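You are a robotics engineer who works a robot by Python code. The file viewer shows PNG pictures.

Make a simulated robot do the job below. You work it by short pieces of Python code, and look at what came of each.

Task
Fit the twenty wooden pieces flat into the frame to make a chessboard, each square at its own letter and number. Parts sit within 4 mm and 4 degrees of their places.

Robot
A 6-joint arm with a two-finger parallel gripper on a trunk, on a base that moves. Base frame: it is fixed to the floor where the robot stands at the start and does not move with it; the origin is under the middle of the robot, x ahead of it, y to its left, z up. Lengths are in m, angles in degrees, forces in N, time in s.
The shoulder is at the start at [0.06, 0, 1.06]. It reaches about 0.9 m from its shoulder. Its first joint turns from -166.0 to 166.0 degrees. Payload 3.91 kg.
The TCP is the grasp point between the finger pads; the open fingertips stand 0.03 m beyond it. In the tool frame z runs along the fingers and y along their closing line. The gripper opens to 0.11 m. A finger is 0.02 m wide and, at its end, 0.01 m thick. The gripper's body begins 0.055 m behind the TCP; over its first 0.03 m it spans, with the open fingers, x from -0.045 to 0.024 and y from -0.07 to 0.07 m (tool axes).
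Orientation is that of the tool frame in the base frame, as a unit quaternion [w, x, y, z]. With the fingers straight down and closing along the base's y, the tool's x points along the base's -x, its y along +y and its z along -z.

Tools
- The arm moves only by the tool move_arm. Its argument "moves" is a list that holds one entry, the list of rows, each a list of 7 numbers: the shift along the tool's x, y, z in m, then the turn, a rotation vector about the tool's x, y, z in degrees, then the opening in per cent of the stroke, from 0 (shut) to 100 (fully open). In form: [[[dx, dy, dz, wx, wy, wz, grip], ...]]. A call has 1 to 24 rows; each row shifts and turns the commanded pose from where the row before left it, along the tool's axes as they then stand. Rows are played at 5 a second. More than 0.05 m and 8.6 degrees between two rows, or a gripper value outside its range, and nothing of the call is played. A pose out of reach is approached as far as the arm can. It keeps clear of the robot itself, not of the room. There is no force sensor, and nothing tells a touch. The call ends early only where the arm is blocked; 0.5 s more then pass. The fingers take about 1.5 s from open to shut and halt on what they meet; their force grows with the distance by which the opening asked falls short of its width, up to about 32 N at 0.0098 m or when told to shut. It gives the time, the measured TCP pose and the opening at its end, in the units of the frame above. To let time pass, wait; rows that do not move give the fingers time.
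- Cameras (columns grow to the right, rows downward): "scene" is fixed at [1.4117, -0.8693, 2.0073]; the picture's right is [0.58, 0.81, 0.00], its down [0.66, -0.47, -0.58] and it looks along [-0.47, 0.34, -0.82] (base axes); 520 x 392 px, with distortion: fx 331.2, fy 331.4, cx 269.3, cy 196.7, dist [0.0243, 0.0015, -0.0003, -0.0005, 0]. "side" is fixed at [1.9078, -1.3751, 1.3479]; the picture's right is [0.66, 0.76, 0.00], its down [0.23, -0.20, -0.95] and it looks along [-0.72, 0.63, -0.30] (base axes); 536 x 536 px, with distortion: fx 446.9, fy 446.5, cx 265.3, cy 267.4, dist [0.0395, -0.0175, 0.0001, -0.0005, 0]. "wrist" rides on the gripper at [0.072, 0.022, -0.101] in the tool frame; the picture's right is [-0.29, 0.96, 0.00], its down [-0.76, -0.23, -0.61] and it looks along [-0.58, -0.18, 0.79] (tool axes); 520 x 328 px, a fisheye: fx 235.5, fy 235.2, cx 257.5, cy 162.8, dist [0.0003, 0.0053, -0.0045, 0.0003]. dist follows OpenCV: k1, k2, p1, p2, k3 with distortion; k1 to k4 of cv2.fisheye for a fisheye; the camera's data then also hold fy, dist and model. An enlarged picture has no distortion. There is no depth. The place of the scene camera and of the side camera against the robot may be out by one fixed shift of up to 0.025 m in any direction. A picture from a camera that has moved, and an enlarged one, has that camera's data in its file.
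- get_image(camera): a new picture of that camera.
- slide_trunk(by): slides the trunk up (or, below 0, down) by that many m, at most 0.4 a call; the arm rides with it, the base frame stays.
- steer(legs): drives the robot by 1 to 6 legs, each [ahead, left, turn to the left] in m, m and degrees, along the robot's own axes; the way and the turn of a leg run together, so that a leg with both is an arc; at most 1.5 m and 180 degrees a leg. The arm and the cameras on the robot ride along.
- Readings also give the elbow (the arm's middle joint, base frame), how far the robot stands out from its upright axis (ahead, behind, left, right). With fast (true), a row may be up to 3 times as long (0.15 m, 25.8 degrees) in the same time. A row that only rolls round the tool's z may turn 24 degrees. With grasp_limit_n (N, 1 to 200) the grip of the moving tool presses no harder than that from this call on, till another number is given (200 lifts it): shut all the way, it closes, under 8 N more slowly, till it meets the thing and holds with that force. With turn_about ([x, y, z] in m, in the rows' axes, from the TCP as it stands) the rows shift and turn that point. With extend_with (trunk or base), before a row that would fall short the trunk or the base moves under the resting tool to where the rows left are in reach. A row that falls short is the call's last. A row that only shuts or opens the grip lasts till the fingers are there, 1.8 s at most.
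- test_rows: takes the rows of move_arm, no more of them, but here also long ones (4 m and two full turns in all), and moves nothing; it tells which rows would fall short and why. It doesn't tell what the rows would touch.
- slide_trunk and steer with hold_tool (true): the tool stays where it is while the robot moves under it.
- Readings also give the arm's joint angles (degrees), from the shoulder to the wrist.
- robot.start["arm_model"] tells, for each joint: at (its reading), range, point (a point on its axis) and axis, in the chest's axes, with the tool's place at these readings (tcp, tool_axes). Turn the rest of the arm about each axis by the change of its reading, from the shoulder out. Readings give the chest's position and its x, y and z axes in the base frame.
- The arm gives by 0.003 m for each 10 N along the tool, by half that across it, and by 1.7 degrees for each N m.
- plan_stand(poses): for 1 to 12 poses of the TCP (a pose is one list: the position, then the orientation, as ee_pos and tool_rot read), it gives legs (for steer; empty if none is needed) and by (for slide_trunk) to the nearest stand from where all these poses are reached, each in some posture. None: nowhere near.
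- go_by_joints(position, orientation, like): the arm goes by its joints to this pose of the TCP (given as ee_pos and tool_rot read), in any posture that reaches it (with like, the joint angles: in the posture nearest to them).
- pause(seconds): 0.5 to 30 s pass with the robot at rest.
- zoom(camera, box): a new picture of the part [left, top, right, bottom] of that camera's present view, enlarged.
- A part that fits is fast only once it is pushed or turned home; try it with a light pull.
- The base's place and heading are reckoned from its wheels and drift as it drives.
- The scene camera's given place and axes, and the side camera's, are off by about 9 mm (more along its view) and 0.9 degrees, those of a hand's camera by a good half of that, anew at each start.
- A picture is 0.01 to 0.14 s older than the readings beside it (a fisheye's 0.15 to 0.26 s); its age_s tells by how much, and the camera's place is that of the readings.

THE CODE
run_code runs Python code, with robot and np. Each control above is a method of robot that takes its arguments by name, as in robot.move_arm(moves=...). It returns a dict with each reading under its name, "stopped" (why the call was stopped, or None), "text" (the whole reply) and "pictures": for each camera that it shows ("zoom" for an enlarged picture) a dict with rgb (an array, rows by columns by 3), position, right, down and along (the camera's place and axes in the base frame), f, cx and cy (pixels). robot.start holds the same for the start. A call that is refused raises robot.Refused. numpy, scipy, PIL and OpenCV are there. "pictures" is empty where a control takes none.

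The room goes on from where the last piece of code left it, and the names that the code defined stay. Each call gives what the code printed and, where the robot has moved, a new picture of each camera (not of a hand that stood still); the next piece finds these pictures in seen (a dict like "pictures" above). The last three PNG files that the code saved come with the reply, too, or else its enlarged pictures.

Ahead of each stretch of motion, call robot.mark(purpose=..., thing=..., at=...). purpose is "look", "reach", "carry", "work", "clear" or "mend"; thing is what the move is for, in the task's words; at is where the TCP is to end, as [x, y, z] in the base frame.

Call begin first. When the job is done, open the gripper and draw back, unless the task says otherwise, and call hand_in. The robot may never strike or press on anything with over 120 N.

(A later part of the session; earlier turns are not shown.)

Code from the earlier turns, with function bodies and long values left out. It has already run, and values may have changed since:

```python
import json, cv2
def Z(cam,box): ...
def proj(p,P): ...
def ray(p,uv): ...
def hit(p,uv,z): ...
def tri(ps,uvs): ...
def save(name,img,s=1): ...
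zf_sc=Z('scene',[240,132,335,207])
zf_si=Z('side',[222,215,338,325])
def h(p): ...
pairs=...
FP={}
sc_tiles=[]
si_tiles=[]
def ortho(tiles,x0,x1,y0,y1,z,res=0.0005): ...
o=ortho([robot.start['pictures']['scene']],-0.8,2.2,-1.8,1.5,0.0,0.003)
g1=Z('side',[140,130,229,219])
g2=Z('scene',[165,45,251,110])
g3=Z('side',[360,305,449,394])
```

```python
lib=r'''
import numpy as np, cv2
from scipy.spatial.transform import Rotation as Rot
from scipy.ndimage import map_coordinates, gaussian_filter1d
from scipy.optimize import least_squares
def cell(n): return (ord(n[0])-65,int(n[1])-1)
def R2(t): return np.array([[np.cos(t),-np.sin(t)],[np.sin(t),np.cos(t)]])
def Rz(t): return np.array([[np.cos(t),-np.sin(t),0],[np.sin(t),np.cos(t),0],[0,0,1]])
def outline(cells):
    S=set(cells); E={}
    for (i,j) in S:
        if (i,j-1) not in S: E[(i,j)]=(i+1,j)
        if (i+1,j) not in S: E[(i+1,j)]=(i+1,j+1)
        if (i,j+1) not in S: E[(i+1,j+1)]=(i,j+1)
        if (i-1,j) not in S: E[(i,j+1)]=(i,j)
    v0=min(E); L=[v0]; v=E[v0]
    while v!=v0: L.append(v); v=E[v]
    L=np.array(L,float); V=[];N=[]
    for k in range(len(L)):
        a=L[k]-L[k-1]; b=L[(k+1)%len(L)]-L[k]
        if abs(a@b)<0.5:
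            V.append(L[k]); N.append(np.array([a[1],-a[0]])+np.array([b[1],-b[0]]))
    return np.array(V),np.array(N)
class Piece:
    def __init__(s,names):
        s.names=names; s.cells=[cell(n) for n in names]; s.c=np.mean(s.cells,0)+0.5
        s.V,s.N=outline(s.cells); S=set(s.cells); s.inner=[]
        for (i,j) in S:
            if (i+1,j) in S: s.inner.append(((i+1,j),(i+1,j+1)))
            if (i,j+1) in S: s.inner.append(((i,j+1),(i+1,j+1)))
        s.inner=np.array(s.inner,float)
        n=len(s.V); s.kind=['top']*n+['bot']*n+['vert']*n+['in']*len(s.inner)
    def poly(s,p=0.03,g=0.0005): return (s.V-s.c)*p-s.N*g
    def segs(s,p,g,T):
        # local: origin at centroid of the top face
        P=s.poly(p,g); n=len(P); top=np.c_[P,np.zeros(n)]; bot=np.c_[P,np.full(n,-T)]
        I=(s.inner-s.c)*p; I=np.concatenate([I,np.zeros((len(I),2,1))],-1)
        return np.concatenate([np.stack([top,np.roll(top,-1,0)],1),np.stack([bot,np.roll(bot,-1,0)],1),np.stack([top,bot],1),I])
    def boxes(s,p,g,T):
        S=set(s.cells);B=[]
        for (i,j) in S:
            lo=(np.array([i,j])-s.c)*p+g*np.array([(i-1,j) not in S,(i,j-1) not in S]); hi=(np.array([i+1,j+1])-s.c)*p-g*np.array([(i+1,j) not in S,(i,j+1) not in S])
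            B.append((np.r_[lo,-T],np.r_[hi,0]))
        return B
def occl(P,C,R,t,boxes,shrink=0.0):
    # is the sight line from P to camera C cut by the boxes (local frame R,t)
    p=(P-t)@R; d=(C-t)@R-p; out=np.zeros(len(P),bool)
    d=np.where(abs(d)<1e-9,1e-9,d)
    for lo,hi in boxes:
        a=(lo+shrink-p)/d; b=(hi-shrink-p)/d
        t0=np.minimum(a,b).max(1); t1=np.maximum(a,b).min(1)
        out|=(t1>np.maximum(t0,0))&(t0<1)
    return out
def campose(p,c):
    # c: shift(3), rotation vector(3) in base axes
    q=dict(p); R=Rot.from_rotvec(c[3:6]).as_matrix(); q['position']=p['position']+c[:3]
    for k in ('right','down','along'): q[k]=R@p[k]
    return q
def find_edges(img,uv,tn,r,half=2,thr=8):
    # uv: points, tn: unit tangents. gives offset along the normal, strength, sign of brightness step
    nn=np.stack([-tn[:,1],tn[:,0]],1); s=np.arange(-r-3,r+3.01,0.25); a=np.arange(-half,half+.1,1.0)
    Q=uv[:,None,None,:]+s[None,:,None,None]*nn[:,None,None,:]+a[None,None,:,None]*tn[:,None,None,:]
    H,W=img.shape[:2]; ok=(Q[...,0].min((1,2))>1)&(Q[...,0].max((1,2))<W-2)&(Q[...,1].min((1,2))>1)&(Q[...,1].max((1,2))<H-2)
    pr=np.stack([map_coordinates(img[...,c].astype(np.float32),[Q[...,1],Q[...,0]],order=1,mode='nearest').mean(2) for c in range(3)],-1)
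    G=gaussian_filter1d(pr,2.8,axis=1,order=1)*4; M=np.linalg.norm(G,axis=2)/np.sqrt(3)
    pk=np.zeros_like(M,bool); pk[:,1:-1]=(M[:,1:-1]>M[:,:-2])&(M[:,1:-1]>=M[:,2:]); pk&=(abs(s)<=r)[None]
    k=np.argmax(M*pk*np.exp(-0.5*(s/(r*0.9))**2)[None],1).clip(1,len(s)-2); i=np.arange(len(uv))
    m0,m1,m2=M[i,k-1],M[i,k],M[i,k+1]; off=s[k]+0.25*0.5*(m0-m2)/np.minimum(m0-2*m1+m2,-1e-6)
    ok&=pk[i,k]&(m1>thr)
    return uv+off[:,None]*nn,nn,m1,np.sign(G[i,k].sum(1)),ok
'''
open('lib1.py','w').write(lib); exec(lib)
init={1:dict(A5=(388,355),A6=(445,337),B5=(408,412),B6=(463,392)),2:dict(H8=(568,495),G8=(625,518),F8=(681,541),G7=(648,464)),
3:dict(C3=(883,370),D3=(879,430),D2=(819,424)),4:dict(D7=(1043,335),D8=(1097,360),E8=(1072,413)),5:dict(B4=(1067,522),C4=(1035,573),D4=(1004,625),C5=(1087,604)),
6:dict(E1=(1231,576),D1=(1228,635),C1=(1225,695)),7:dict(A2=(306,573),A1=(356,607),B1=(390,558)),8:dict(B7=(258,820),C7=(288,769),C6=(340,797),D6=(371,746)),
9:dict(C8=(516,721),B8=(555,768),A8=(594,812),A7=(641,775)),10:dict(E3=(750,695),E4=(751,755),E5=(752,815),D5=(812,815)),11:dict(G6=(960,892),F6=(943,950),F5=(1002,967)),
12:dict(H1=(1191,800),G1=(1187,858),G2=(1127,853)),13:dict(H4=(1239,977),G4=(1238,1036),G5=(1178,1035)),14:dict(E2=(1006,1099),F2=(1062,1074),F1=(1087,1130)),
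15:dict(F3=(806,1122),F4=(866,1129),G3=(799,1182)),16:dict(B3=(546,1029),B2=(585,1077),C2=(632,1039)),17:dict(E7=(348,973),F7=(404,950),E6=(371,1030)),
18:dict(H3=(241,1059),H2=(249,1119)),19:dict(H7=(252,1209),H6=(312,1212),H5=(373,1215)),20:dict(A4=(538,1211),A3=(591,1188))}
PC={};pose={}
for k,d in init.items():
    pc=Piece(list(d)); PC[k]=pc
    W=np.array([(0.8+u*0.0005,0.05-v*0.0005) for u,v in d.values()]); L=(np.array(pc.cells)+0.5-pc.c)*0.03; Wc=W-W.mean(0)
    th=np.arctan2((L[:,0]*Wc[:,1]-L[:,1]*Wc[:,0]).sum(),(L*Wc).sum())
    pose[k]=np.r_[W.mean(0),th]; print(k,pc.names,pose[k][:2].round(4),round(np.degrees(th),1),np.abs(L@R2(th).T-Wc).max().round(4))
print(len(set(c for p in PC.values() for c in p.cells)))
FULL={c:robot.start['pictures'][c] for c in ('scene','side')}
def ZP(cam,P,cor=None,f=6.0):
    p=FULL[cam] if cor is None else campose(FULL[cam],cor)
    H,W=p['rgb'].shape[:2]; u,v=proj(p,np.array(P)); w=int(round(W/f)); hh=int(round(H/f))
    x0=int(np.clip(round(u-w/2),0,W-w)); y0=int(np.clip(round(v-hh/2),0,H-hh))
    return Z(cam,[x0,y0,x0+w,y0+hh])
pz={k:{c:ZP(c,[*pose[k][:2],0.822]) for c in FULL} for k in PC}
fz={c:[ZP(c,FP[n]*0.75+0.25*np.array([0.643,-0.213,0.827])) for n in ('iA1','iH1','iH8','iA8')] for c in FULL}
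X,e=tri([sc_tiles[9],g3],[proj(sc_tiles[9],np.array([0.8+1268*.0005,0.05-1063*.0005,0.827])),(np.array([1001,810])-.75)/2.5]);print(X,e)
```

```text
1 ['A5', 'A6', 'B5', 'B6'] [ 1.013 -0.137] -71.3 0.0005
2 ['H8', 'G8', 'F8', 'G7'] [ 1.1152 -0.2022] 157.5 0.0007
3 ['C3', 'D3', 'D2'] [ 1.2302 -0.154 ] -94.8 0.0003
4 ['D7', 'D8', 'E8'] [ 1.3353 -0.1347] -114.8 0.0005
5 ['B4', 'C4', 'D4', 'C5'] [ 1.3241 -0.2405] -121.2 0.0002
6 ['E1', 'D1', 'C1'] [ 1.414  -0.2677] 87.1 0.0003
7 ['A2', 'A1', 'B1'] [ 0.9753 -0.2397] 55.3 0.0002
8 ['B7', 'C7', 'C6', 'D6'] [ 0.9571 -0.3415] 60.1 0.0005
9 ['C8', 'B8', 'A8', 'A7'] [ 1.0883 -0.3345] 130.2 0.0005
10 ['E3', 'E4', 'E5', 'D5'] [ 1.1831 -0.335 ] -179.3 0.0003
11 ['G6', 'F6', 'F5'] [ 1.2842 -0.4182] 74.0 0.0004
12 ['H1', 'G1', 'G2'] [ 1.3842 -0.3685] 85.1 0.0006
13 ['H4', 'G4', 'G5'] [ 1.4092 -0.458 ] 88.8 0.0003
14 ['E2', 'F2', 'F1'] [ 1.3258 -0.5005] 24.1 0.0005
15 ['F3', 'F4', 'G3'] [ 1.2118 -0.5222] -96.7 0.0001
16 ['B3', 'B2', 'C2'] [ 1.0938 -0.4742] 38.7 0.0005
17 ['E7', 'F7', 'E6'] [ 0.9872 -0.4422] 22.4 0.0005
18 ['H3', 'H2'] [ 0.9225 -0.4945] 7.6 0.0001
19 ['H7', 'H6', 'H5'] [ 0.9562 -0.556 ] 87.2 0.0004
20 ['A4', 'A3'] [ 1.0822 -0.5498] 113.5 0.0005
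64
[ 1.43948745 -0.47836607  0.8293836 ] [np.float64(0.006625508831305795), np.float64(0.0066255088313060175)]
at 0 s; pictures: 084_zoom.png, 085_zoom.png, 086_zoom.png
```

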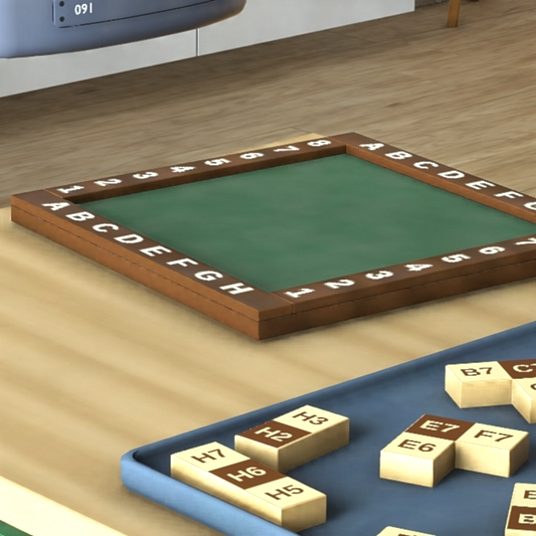

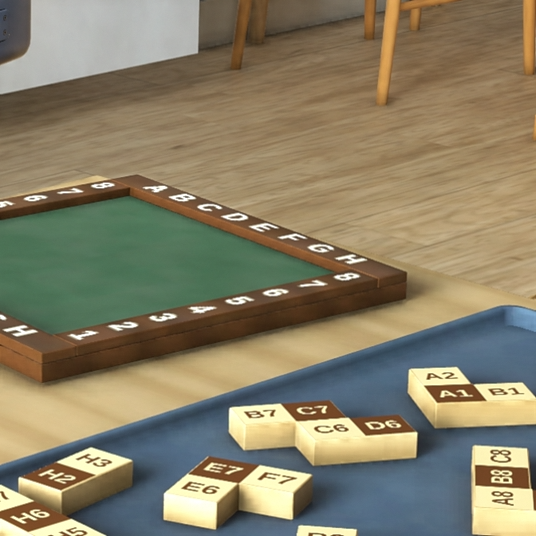

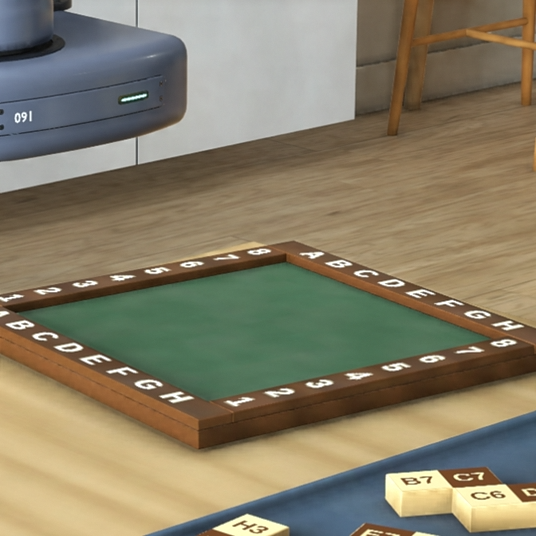

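```python
lib=r'''
SQ=np.array([[-1,-1],[1,-1],[1,1],[-1,1]],float)
def frame_segs(Wi,Wo,D,H):
    def ring(w,z): P=np.c_[SQ*w/2,np.full(4,z)]; return P
    out=[]
    for w,z in ((Wi,0),(Wo,0),(Wi,-D),(Wo,-H)):
        P=ring(w,z); out.append(np.stack([P,np.roll(P,-1,0)],1))
    return np.concatenate(out)
def frame_boxes(Wi,Wo,D,H):
    a,b=Wi/2,Wo/2
    return [(np.array(lo),np.array(hi)) for lo,hi in [((-b,-b,-H),(-a,b,0)),((a,-b,-H),(b,b,0)),((-b,-b,-H),(b,-a,0)),((-b,a,-H),(b,b,0)),((-b,-b,-H),(b,b,-D))]]
def measure(pic,S,occ,r,step=0.004,trim=0.003,thr=8,use=None,half=2):
    # S: world segments; occ: list of (R,t,boxes)
    idx=[];tt=[]
    for k,(a,b) in enumerate(S):
        if use is not None and not use[k]: continue
        L=np.linalg.norm(b-a); n=max(int((L-2*trim)/step)+1,2)
        t=np.linspace(trim/L,1-trim/L,n); idx+= [k]*n; tt+=list(t)
    idx=np.array(idx);tt=np.array(tt); P=S[idx,0]+(S[idx,1]-S[idx,0])*tt[:,None]
    vis=((P-pic['position'])@pic['along'])>0.02
    for R,t,B in occ: vis&=~occl(P,pic['position'],R,t,B,1e-4)
    idx,tt,P=idx[vis],tt[vis],P[vis]
    if len(P)==0: return None
    uv=proj(pic,P); tn=proj(pic,P+(S[idx,1]-S[idx,0])*0.01)-uv; tn/=np.linalg.norm(tn,axis=1,keepdims=True)
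    e,nn,m,sg,ok=find_edges(pic['rgb'],uv,tn,r,half=half,thr=thr)
    return dict(idx=idx[ok],t=tt[ok],e=e[ok],n=nn[ok],m=m[ok],sg=sg[ok],ntot=len(P))
def eres(pic,S,M,bias=0):
    P=S[M['idx'],0]+(S[M['idx'],1]-S[M['idx'],0])*M['t'][:,None]
    return ((proj(pic,P)-M['e'])*M['n']).sum(1)-bias*M['sg']
def overlay(pic,Ss,Ms=(),s=2,occ=()):
    im=cv2.resize(pic['rgb'],None,fx=s,fy=s,interpolation=cv2.INTER_CUBIC).copy()
    for S in Ss:
        for a,b in S:
            P=a+(b-a)*np.linspace(0,1,max(int(np.linalg.norm(b-a)/0.002),2))[:,None]
            vis=((P-pic['position'])@pic['along'])>0.01
            for R,t,B in occ: vis&=~occl(P,pic['position'],R,t,B,1e-4)
            for u in (proj(pic,P[vis])+0.5)*s-0.5:
                if abs(u).max()<5000: cv2.circle(im,(int(u[0]*16),int(u[1]*16)),12,(255,0,0),-1,cv2.LINE_AA,4)
    for M in Ms:
        if M is None: continue
        for u in (M['e']+0.5)*s-0.5: cv2.circle(im,(int(u[0]*16),int(u[1]*16)),12,(0,255,0),-1,cv2.LINE_AA,4)
    return im
'''
open('lib2.py','w').write(lib); exec(lib)
# coarse: fit the side camera to points from the scene camera at z=0.827
pts=[];obs=[]
for n in ('oA1','oH1','oH8','oA8','iA8'):
    pts.append(hit(zf_sc,h(pairs[n][0])[None],0.827)[0]); obs.append((zf_si,h(pairs[n][1])))
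def vert(k,ij,z=0.827): return np.r_[pose[k][:2]+R2(pose[k][2])@((np.array(ij)-PC[k].c)*0.03),z]
allv=np.array([np.r_[pose[k][:2]+R2(pose[k][2])@v,0.827] for k in PC for v in PC[k].poly()])
def r0(c):
    cc=np.r_[0,0,0,c]; return np.concatenate([proj(campose(p,cc),X)-u for X,(p,u) in zip(pts,obs)])
c0=least_squares(r0,np.zeros(3)).x; print(c0,r0(c0).round(1))
csi=np.r_[0,0,0,c0]
def wsegs(k,ps,z,p=0.03,g=0.0005,T=0.018): return PC[k].segs(p,g,T)@Rz(ps[2]).T+np.r_[ps[:2],z]
save('a.png',overlay(campose(g3,csi),[wsegs(k,pose[k],0.827)[:len(PC[k].V)] for k in PC]))
save('b.png',overlay(campose(zf_si,csi),[wsegs(k,pose[k],0.827)[:len(PC[k].V)] for k in PC]))
```

```text
[-0.00554752  0.00580759  0.0063719 ] [-0.8  0.5 -2.9  1.7  0.3 -0.7  1.6 -1.1  1.9 -0.4]
at 0 s; pictures: a.png, b.png
```

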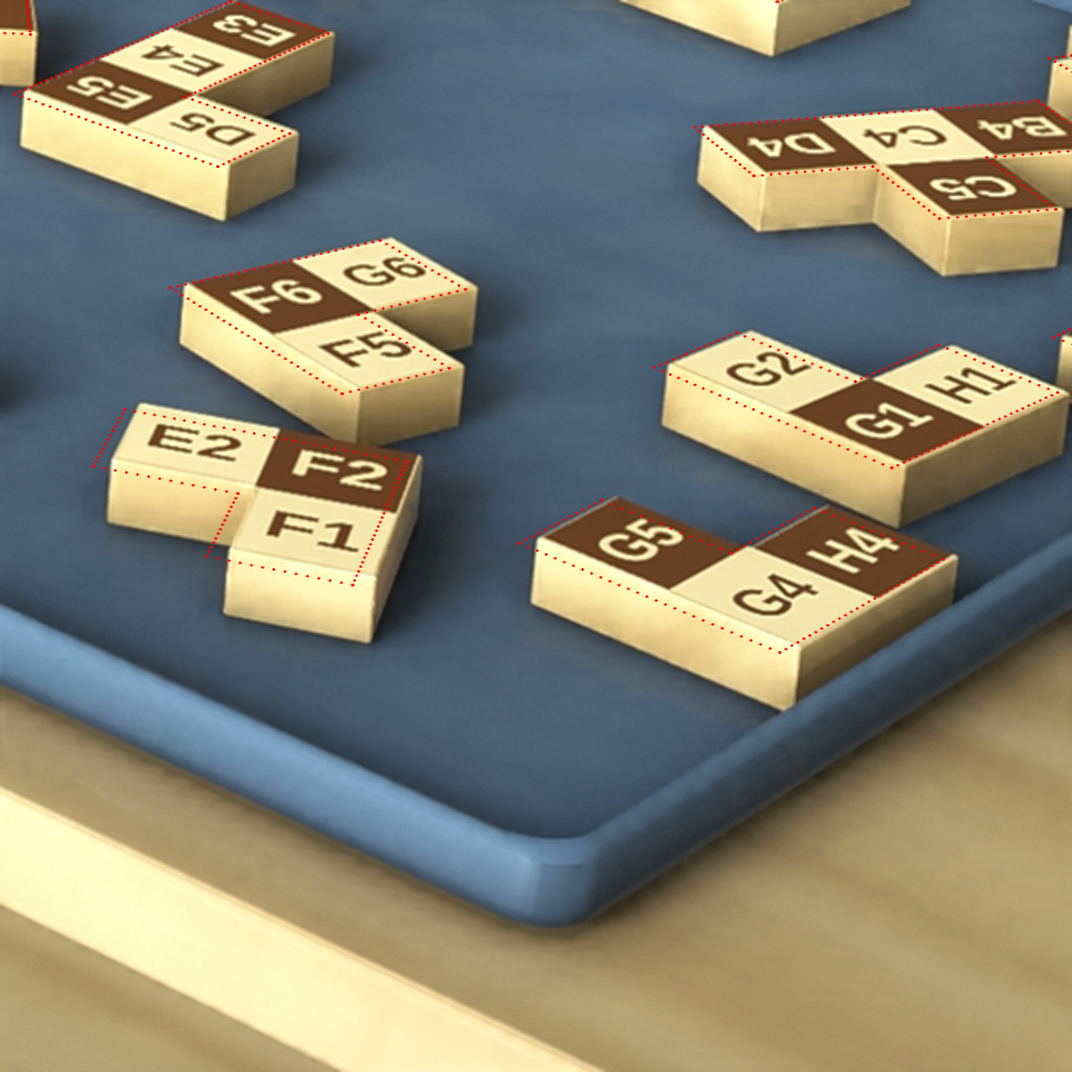

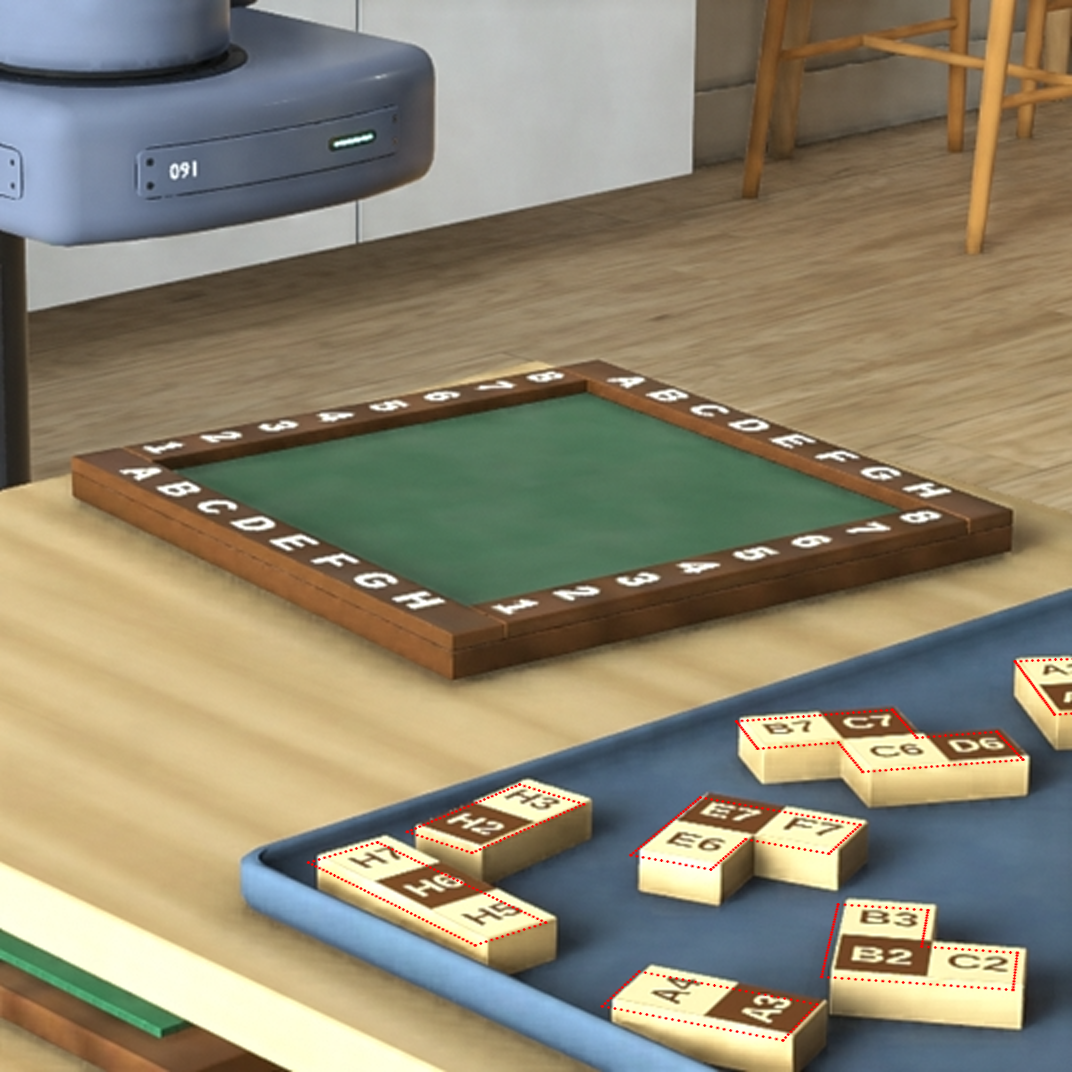

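```python
man=[(g3,(1001,810),2.5),(g3,(671,675),2.5),(g3,(175,505),2.5),(g3,(471,719),2.5),(g3,(288,205),2.5),(g3,(1184,266),2.5),(zf_si,(318,857),2),(zf_si,(1028,756),2),(zf_si,(1026,948),2)]
for p_,u,s_ in man:
    u=(np.array(u)+.5)/s_-.5; d=np.linalg.norm(proj(campose(p_,csi),allv)-u,axis=1); pts.append(allv[d.argmin()]); obs.append((p_,u))
def r0(c): return np.r_[np.concatenate([proj(campose(p,c),X)-u for X,(p,u) in zip(pts,obs)]),c[:3]/0.03]
csi=least_squares(r0,np.zeros(6)).x; print(csi,r0(csi).round(1))
# parameter vector
names=['csc']*6+['csi']*6+['zt','g','T','fx','fy','fth','fz','Wi','Wo','D','H','b_sc','b_si']
x=np.r_[np.zeros(6),csi,0.827,0.0005,0.017,0.6425,-0.2125,np.radians(-6.8),0.827,0.2405,0.296,0.007,0.019,0,0,np.concatenate([pose[k] for k in range(1,21)])]
Cc=np.mean([pts[i] for i in range(4)],0); x[15:17]=Cc[:2]
def unpack(x):
    return dict(scene=x[:6],side=x[6:12],zt=x[12],g=x[13],T=x[14],fp=x[15:18],fz=x[18],fd=x[19:23],b={'scene':x[23],'side':x[24]},pose={k:x[25+3*(k-1):28+3*(k-1)] for k in range(1,21)})
def fsegs(U): return frame_segs(*U['fd'])@Rz(U['fp'][2]).T+np.r_[U['fp'][:2],U['fz']]
def assoc(x,r):
    U=unpack(x); OB=[]
    occ={k:(Rz(U['pose'][k][2]),np.r_[U['pose'][k][:2],U['zt']],PC[k].boxes(0.03,U['g'],U['T'])) for k in PC}
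    for c in FULL:
        for k in PC:
            pic=campose(pz[k][c],U[c]); S=wsegs(k,U['pose'][k],U['zt'],0.03,U['g'],U['T'])
            near=[occ[j] for j in PC if np.linalg.norm(U['pose'][j][:2]-U['pose'][k][:2])<0.16]
            use=[not(kk=='bot' and k in (6,13,19,20)) for kk in PC[k].kind]
            OB.append((c,k,pz[k][c],measure(pic,S,near,r,use=use)))
        for p_ in fz[c]:
            OB.append((c,0,p_,measure(campose(p_,U[c]),fsegs(U),[(Rz(U['fp'][2]),np.r_[U['fp'][:2],U['fz']],frame_boxes(*U['fd']))],r,step=0.006,trim=0.008,thr=4)))
    return OB
def resid(x,OB,split=False):
    U=unpack(x); R=[]; SS={k:wsegs(k,U['pose'][k],U['zt'],0.03,U['g'],U['T']) for k in PC}; SS[0]=fsegs(U)
    for c,k,p_,M in OB: R.append(eres(campose(p_,U[c]),SS[k],M,U['b'][c]))
    if split: return R
    return np.concatenate(R+[x[0:3]/0.01*.3,x[3:6]/0.015*.3,x[6:9]/0.01*.3,x[9:12]/0.015*.3])
for r in (5,3,2):
    OB=assoc(x,r); sol=least_squares(resid,x,args=(OB,),loss='cauchy',f_scale=0.4,x_scale='jac',max_nfev=15); x=sol.x
    U=unpack(x); print(r,len(sol.fun),np.median(abs(sol.fun)).round(3),{k:np.round(v,5) for k,v in U.items() if k not in('pose','b')},U['b'])
for c,k,p_,M in OB:
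    if (c,k) in (('scene',10),('side',10)): save('a.png' if c=='scene' else 'b.png',overlay(campose(p_,U[c]),[wsegs(k,U['pose'][k],U['zt'],0.03,U['g'],U['T'])],[M],s=4)[500:1500,600:1600])
save('c.png',overlay(campose(zf_si,U['side']),[fsegs(U)],s=3))
```

```text
[-0.00775985 -0.01313771 -0.00235553 -0.0004605   0.00333146 -0.00060188] [-0.9 -0.5 -0.9  0.7  0.2 -0.4  0.1 -0.9  0.7 -0.3 -0.6 -1.4  0.7 -1.7
  1.5 -0.2 -1.6  1.3 -0.3 -0.4  0.4  1.7 -0.1  0.6  0.1  0.9  0.7  0.7
 -0.3 -0.4 -0.1]
5 6642 0.421 {'scene': array([-5.0e-05,  6.0e-05, -3.8e-04, -1.0e-05, -3.0e-05, -2.8e-04]), 'side': array([-0.00765, -0.01306, -0.00231, -0.00028,  0.00314, -0.00046]), 'zt': np.float64(0.82719), 'g': np.float64(0.00069), 'T': np.float64(0.01469), 'fp': array([ 0.63775, -0.21775, -0.11853]), 'fz': np.float64(0.82673), 'fd': array([0.24438, 0.29381, 0.00701, 0.01979])} {'scene': np.float64(0.5770324731741515), 'side': np.float64(0.5371193407045766)}
3 6640 0.249 {'scene': array([-0.00473,  0.00073, -0.00505,  0.00514, -0.0095 ,  0.00324]), 'side': array([-0.00319, -0.00423, -0.00069,  0.00159, -0.00123,  0.00299]), 'zt': np.float64(0.82985), 'g': np.float64(0.00073), 'T': np.float64(0.01473), 'fp': array([ 0.64769, -0.21898, -0.11144]), 'fz': np.float64(0.82787), 'fd': array([0.24158, 0.29181, 0.00686, 0.019  ])} {'scene': np.float64(0.31130684196959757), 'side': np.float64(0.31161454390496685)}
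2 6523 0.22 {'scene': array([-0.00085,  0.00337, -0.00179,  0.00493, -0.01034,  0.00155]), 'side': array([ 0.00085, -0.00337,  0.00179,  0.00164, -0.00153,  0.00102]), 'zt': np.float64(0.83168), 'g': np.float64(0.00071), 'T': np.float64(0.01474), 'fp': array([ 0.65315, -0.21479, -0.11286]), 'fz': np.float64(0.82965), 'fd': array([0.24146, 0.29201, 0.00691, 0.01903])} {'scene': np.float64(0.32716843618849717), 'side': np.float64(0.3325985335132298)}
at 0 s; pictures: a.png, b.png, c.png
```

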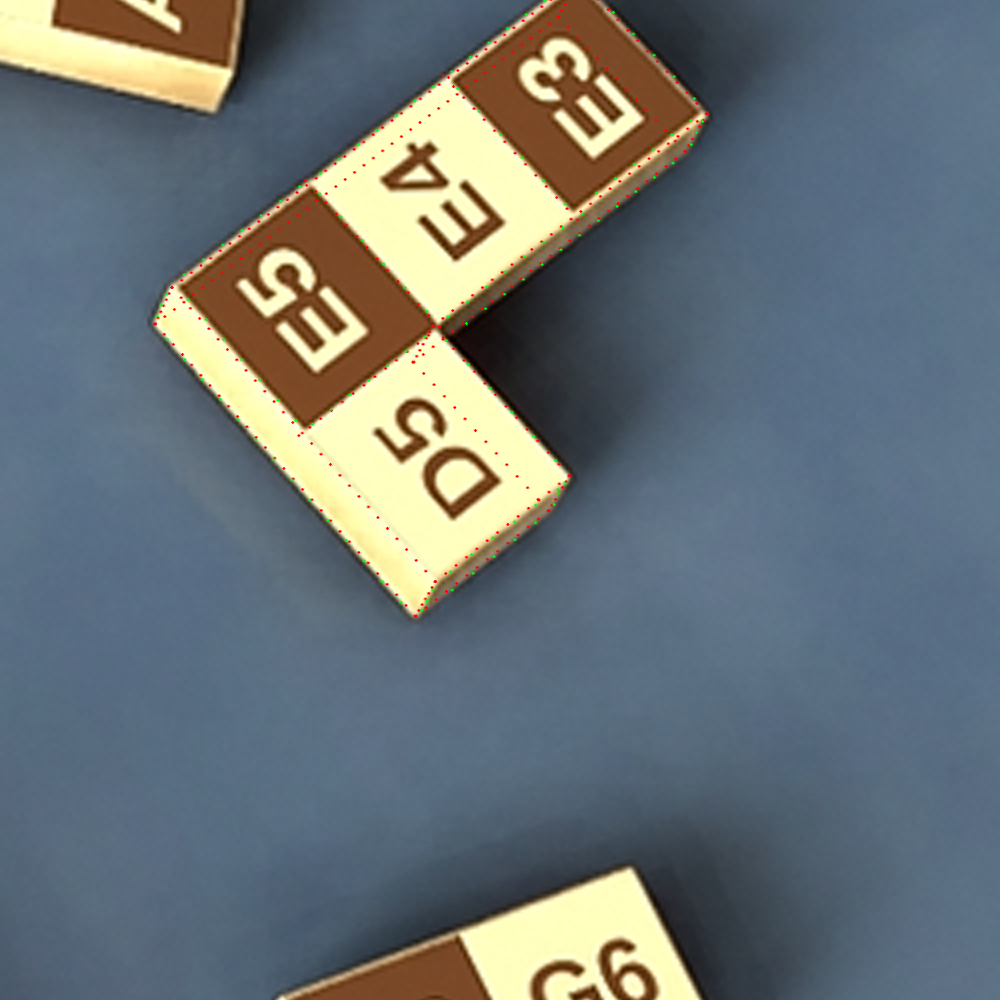

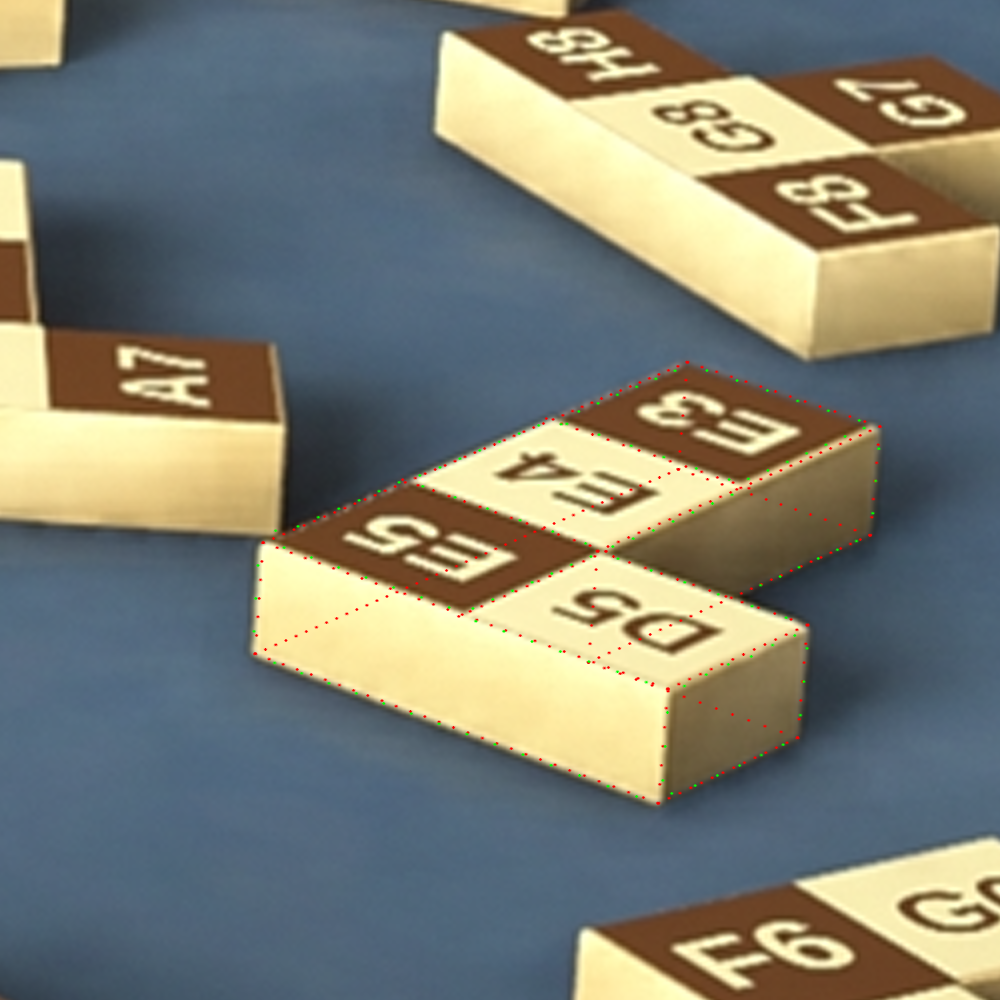

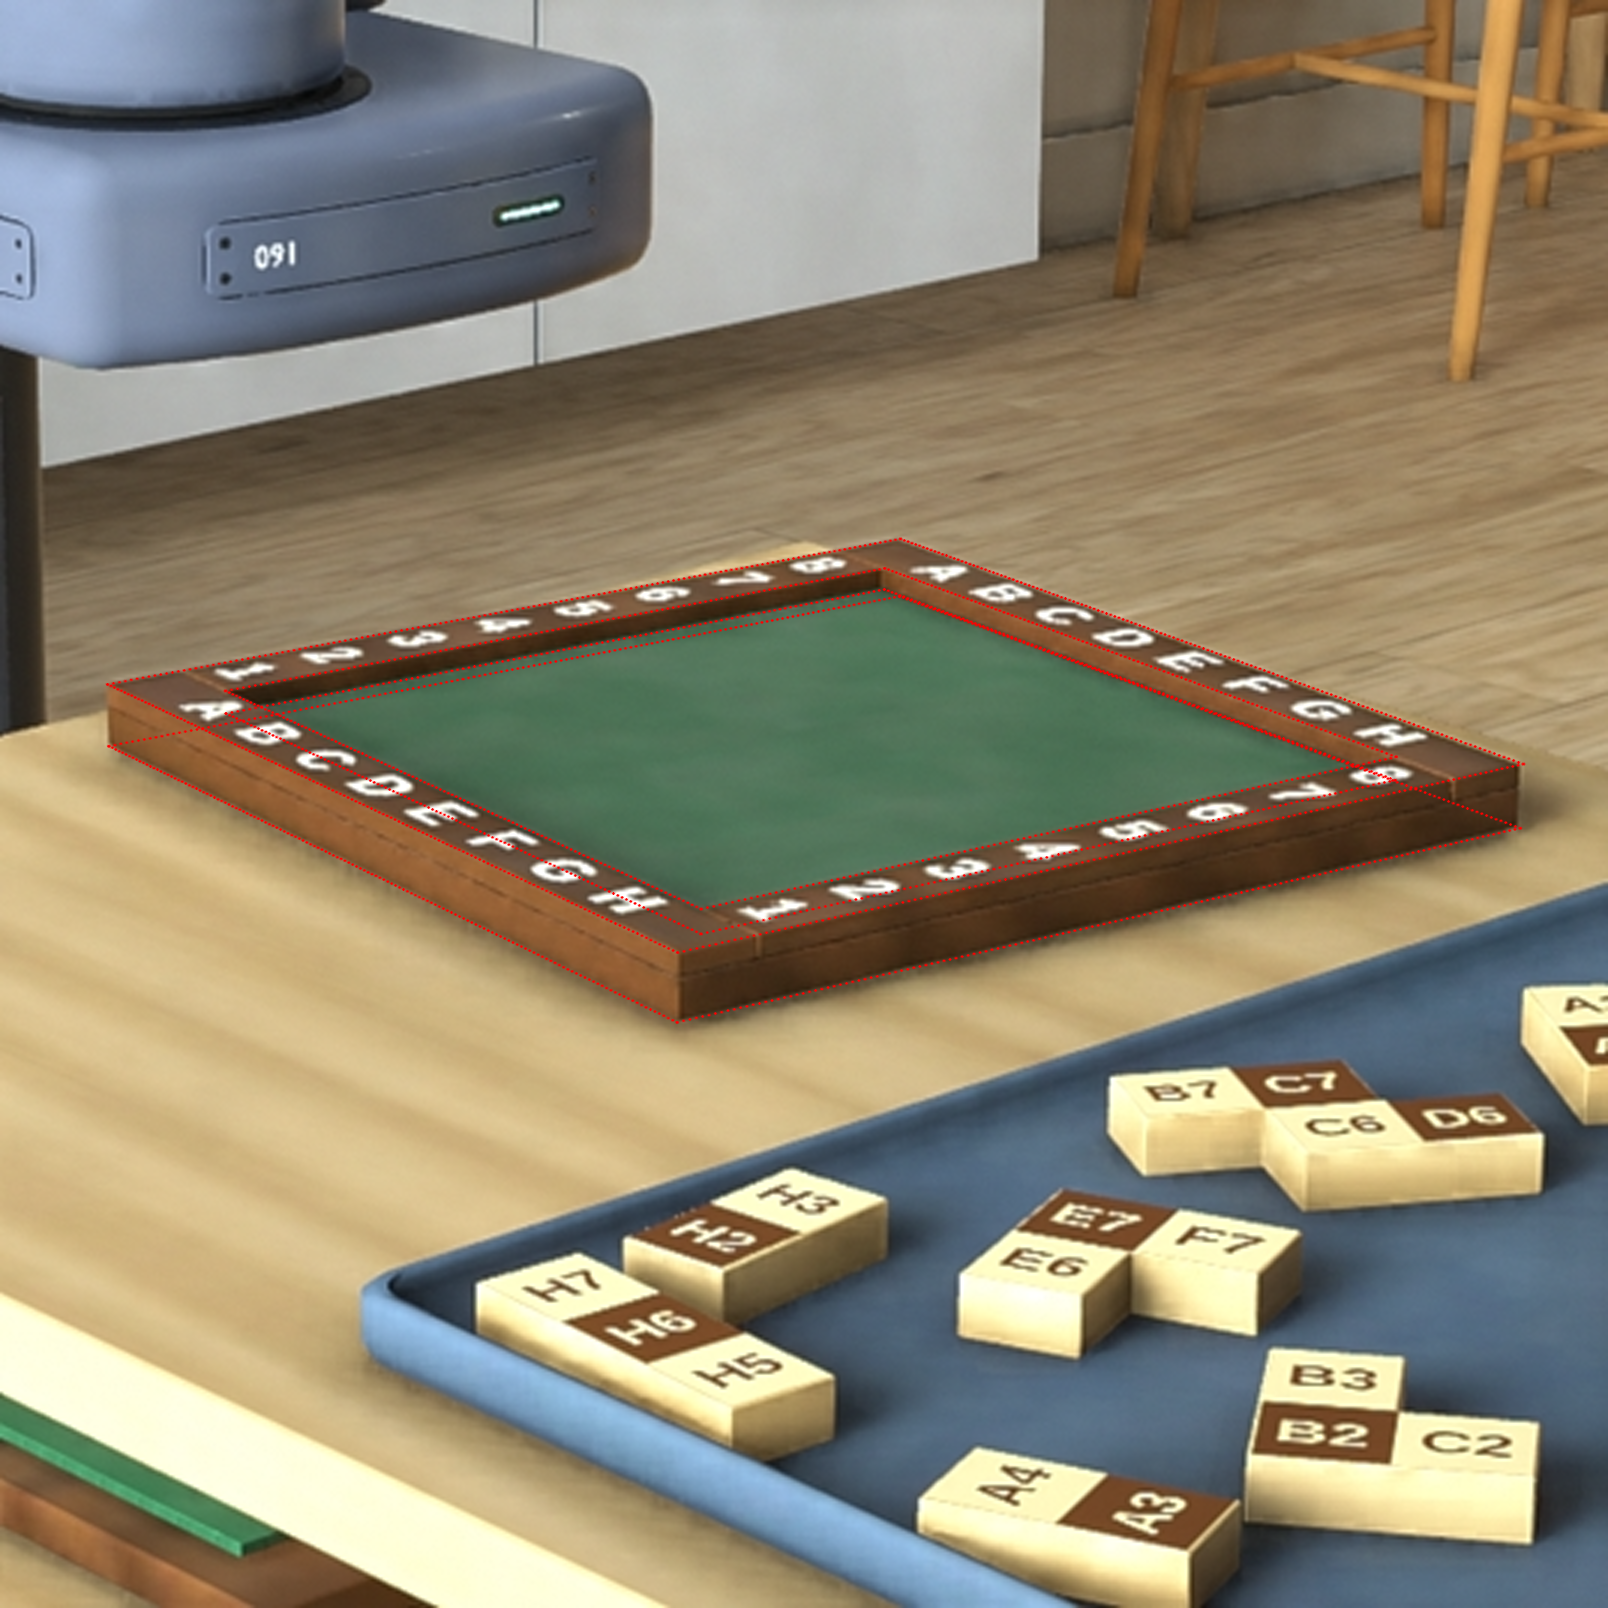

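```python
RR=resid(x,OB,True)
for c in FULL:
    out={}
    for (cc,k,p_,M),r in zip(OB,RR):
        if cc==c and k==0:
            for i,t,rr in zip(M['idx'],M['t'],r): out.setdefault(i,[]).append((t,rr))
    for i in sorted(out):
        a=np.array(out[i]); print(c,i,len(a),[np.median(a[(a[:,0]>=lo)&(a[:,0]<lo+.34),1]).round(2) if ((a[:,0]>=lo)&(a[:,0]<lo+.34)).any() else None for lo in (0,.33,.66)],a[:,1].std().round(2))
for c in FULL:
    out={}
    for (cc,k,p_,M),r in zip(OB,RR):
        if cc==c and k>0:
            for i,rr,sg in zip(M['idx'],r,M['sg']): out.setdefault((PC[k].kind[i],sg),[]).append(rr)
    print(c,{k:(len(v),np.median(v).round(2),np.std(v).round(2)) for k,v in out.items()})
for i,nm in ((0,'a.png'),(2,'b.png')):
    c,k,p_,M=[o for o in OB if o[0]=='scene' and o[1]==0][i]
    save(nm,overlay(campose(p_,U[c]),[fsegs(U)],[M],s=3))
c,k,p_,M=[o for o in OB if o[0]=='side' and o[1]==0][2]
save('c.png',overlay(campose(p_,U[c]),[fsegs(U)],[M],s=4)[600:1600,:1700])
```

```text
scene 0 102 [np.float64(-0.86), np.float64(-0.9), np.float64(-0.91)] 0.11
scene 1 102 [np.float64(0.06), np.float64(0.11), np.float64(-0.75)] 0.59
scene 2 109 [np.float64(0.12), np.float64(0.11), np.float64(-0.05)] 0.19
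scene 3 100 [np.float64(0.07), np.float64(0.04), np.float64(0.05)] 0.16
scene 4 99 [np.float64(0.17), np.float64(0.26), np.float64(0.4)] 0.16
scene 5 100 [np.float64(0.04), np.float64(0.17), np.float64(-0.0)] 0.26
scene 6 91 [np.float64(2.04), np.float64(-0.03), np.float64(-0.1)] 0.89
scene 7 97 [np.float64(-0.26), np.float64(-0.3), np.float64(-0.27)] 0.1
scene 10 110 [np.float64(-0.01), np.float64(-0.14), np.float64(-0.35)] 0.21
scene 11 103 [np.float64(0.39), np.float64(0.47), np.float64(0.47)] 0.31
scene 12 94 [np.float64(-0.26), np.float64(-0.38), np.float64(-0.52)] 0.12
scene 13 92 [np.float64(-0.03), np.float64(-0.06), np.float64(0.09)] 0.18
side 0 118 [np.float64(0.0), np.float64(0.07), np.float64(0.06)] 0.31
side 1 122 [np.float64(0.06), np.float64(0.02), np.float64(0.07)] 0.12
side 2 112 [np.float64(0.04), np.float64(0.1), np.float64(0.08)] 0.17
side 3 132 [np.float64(0.14), np.float64(0.09), np.float64(0.18)] 0.15
side 4 132 [np.float64(-0.02), np.float64(0.03), np.float64(0.26)] 0.19
side 5 135 [np.float64(-0.08), np.float64(0.05), np.float64(-0.07)] 0.26
side 6 122 [np.float64(0.52), np.float64(0.35), np.float64(0.32)] 0.19
side 7 151 [np.float64(-0.17), np.float64(-0.15), np.float64(-0.15)] 0.38
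side 10 108 [np.float64(-0.86), np.float64(-0.8), np.float64(-0.87)] 0.21
side 11 128 [np.float64(0.06), np.float64(0.12), np.float64(0.1)] 0.1
side 12 132 [np.float64(0.06), np.float64(0.02), np.float64(-0.05)] 0.12
side 13 136 [np.float64(0.01), np.float64(0.15), np.float64(0.07)] 0.17
scene {('top', np.float32(1.0)): (258, np.float64(0.53), np.float64(0.26)), ('top', np.float32(-1.0)): (717, np.float64(-0.08), np.float64(0.41)), ('bot', np.float32(-1.0)): (435, np.float64(-0.1), np.float64(0.38)), ('vert', np.float32(-1.0)): (76, np.float64(-0.16), np.float64(0.36)), ('vert', np.float32(1.0)): (132, np.float64(0.17), np.float64(0.47)), ('in', np.float32(1.0)): (150, np.float64(-0.24), np.float64(0.23)), ('in', np.float32(-1.0)): (141, np.float64(0.09), np.float64(0.19))}
side {('top', np.float32(1.0)): (515, np.float64(0.31), np.float64(0.45)), ('top', np.float32(-1.0)): (486, np.float64(0.19), np.float64(0.6)), ('bot', np.float32(-1.0)): (387, np.float64(0.02), np.float64(0.27)), ('vert', np.float32(-1.0)): (67, np.float64(-0.25), np.float64(0.3)), ('vert', np.float32(1.0)): (128, np.float64(0.18), np.float64(0.44)), ('in', np.float32(1.0)): (150, np.float64(-0.24), np.float64(0.27)), ('in', np.float32(-1.0)): (141, np.float64(0.08), np.float64(0.22)), ('bot', np.float32(1.0)): (1, np.float64(-1.65), np.float64(0.0))}
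at 0 s; pictures: a.png, b.png, c.png
```

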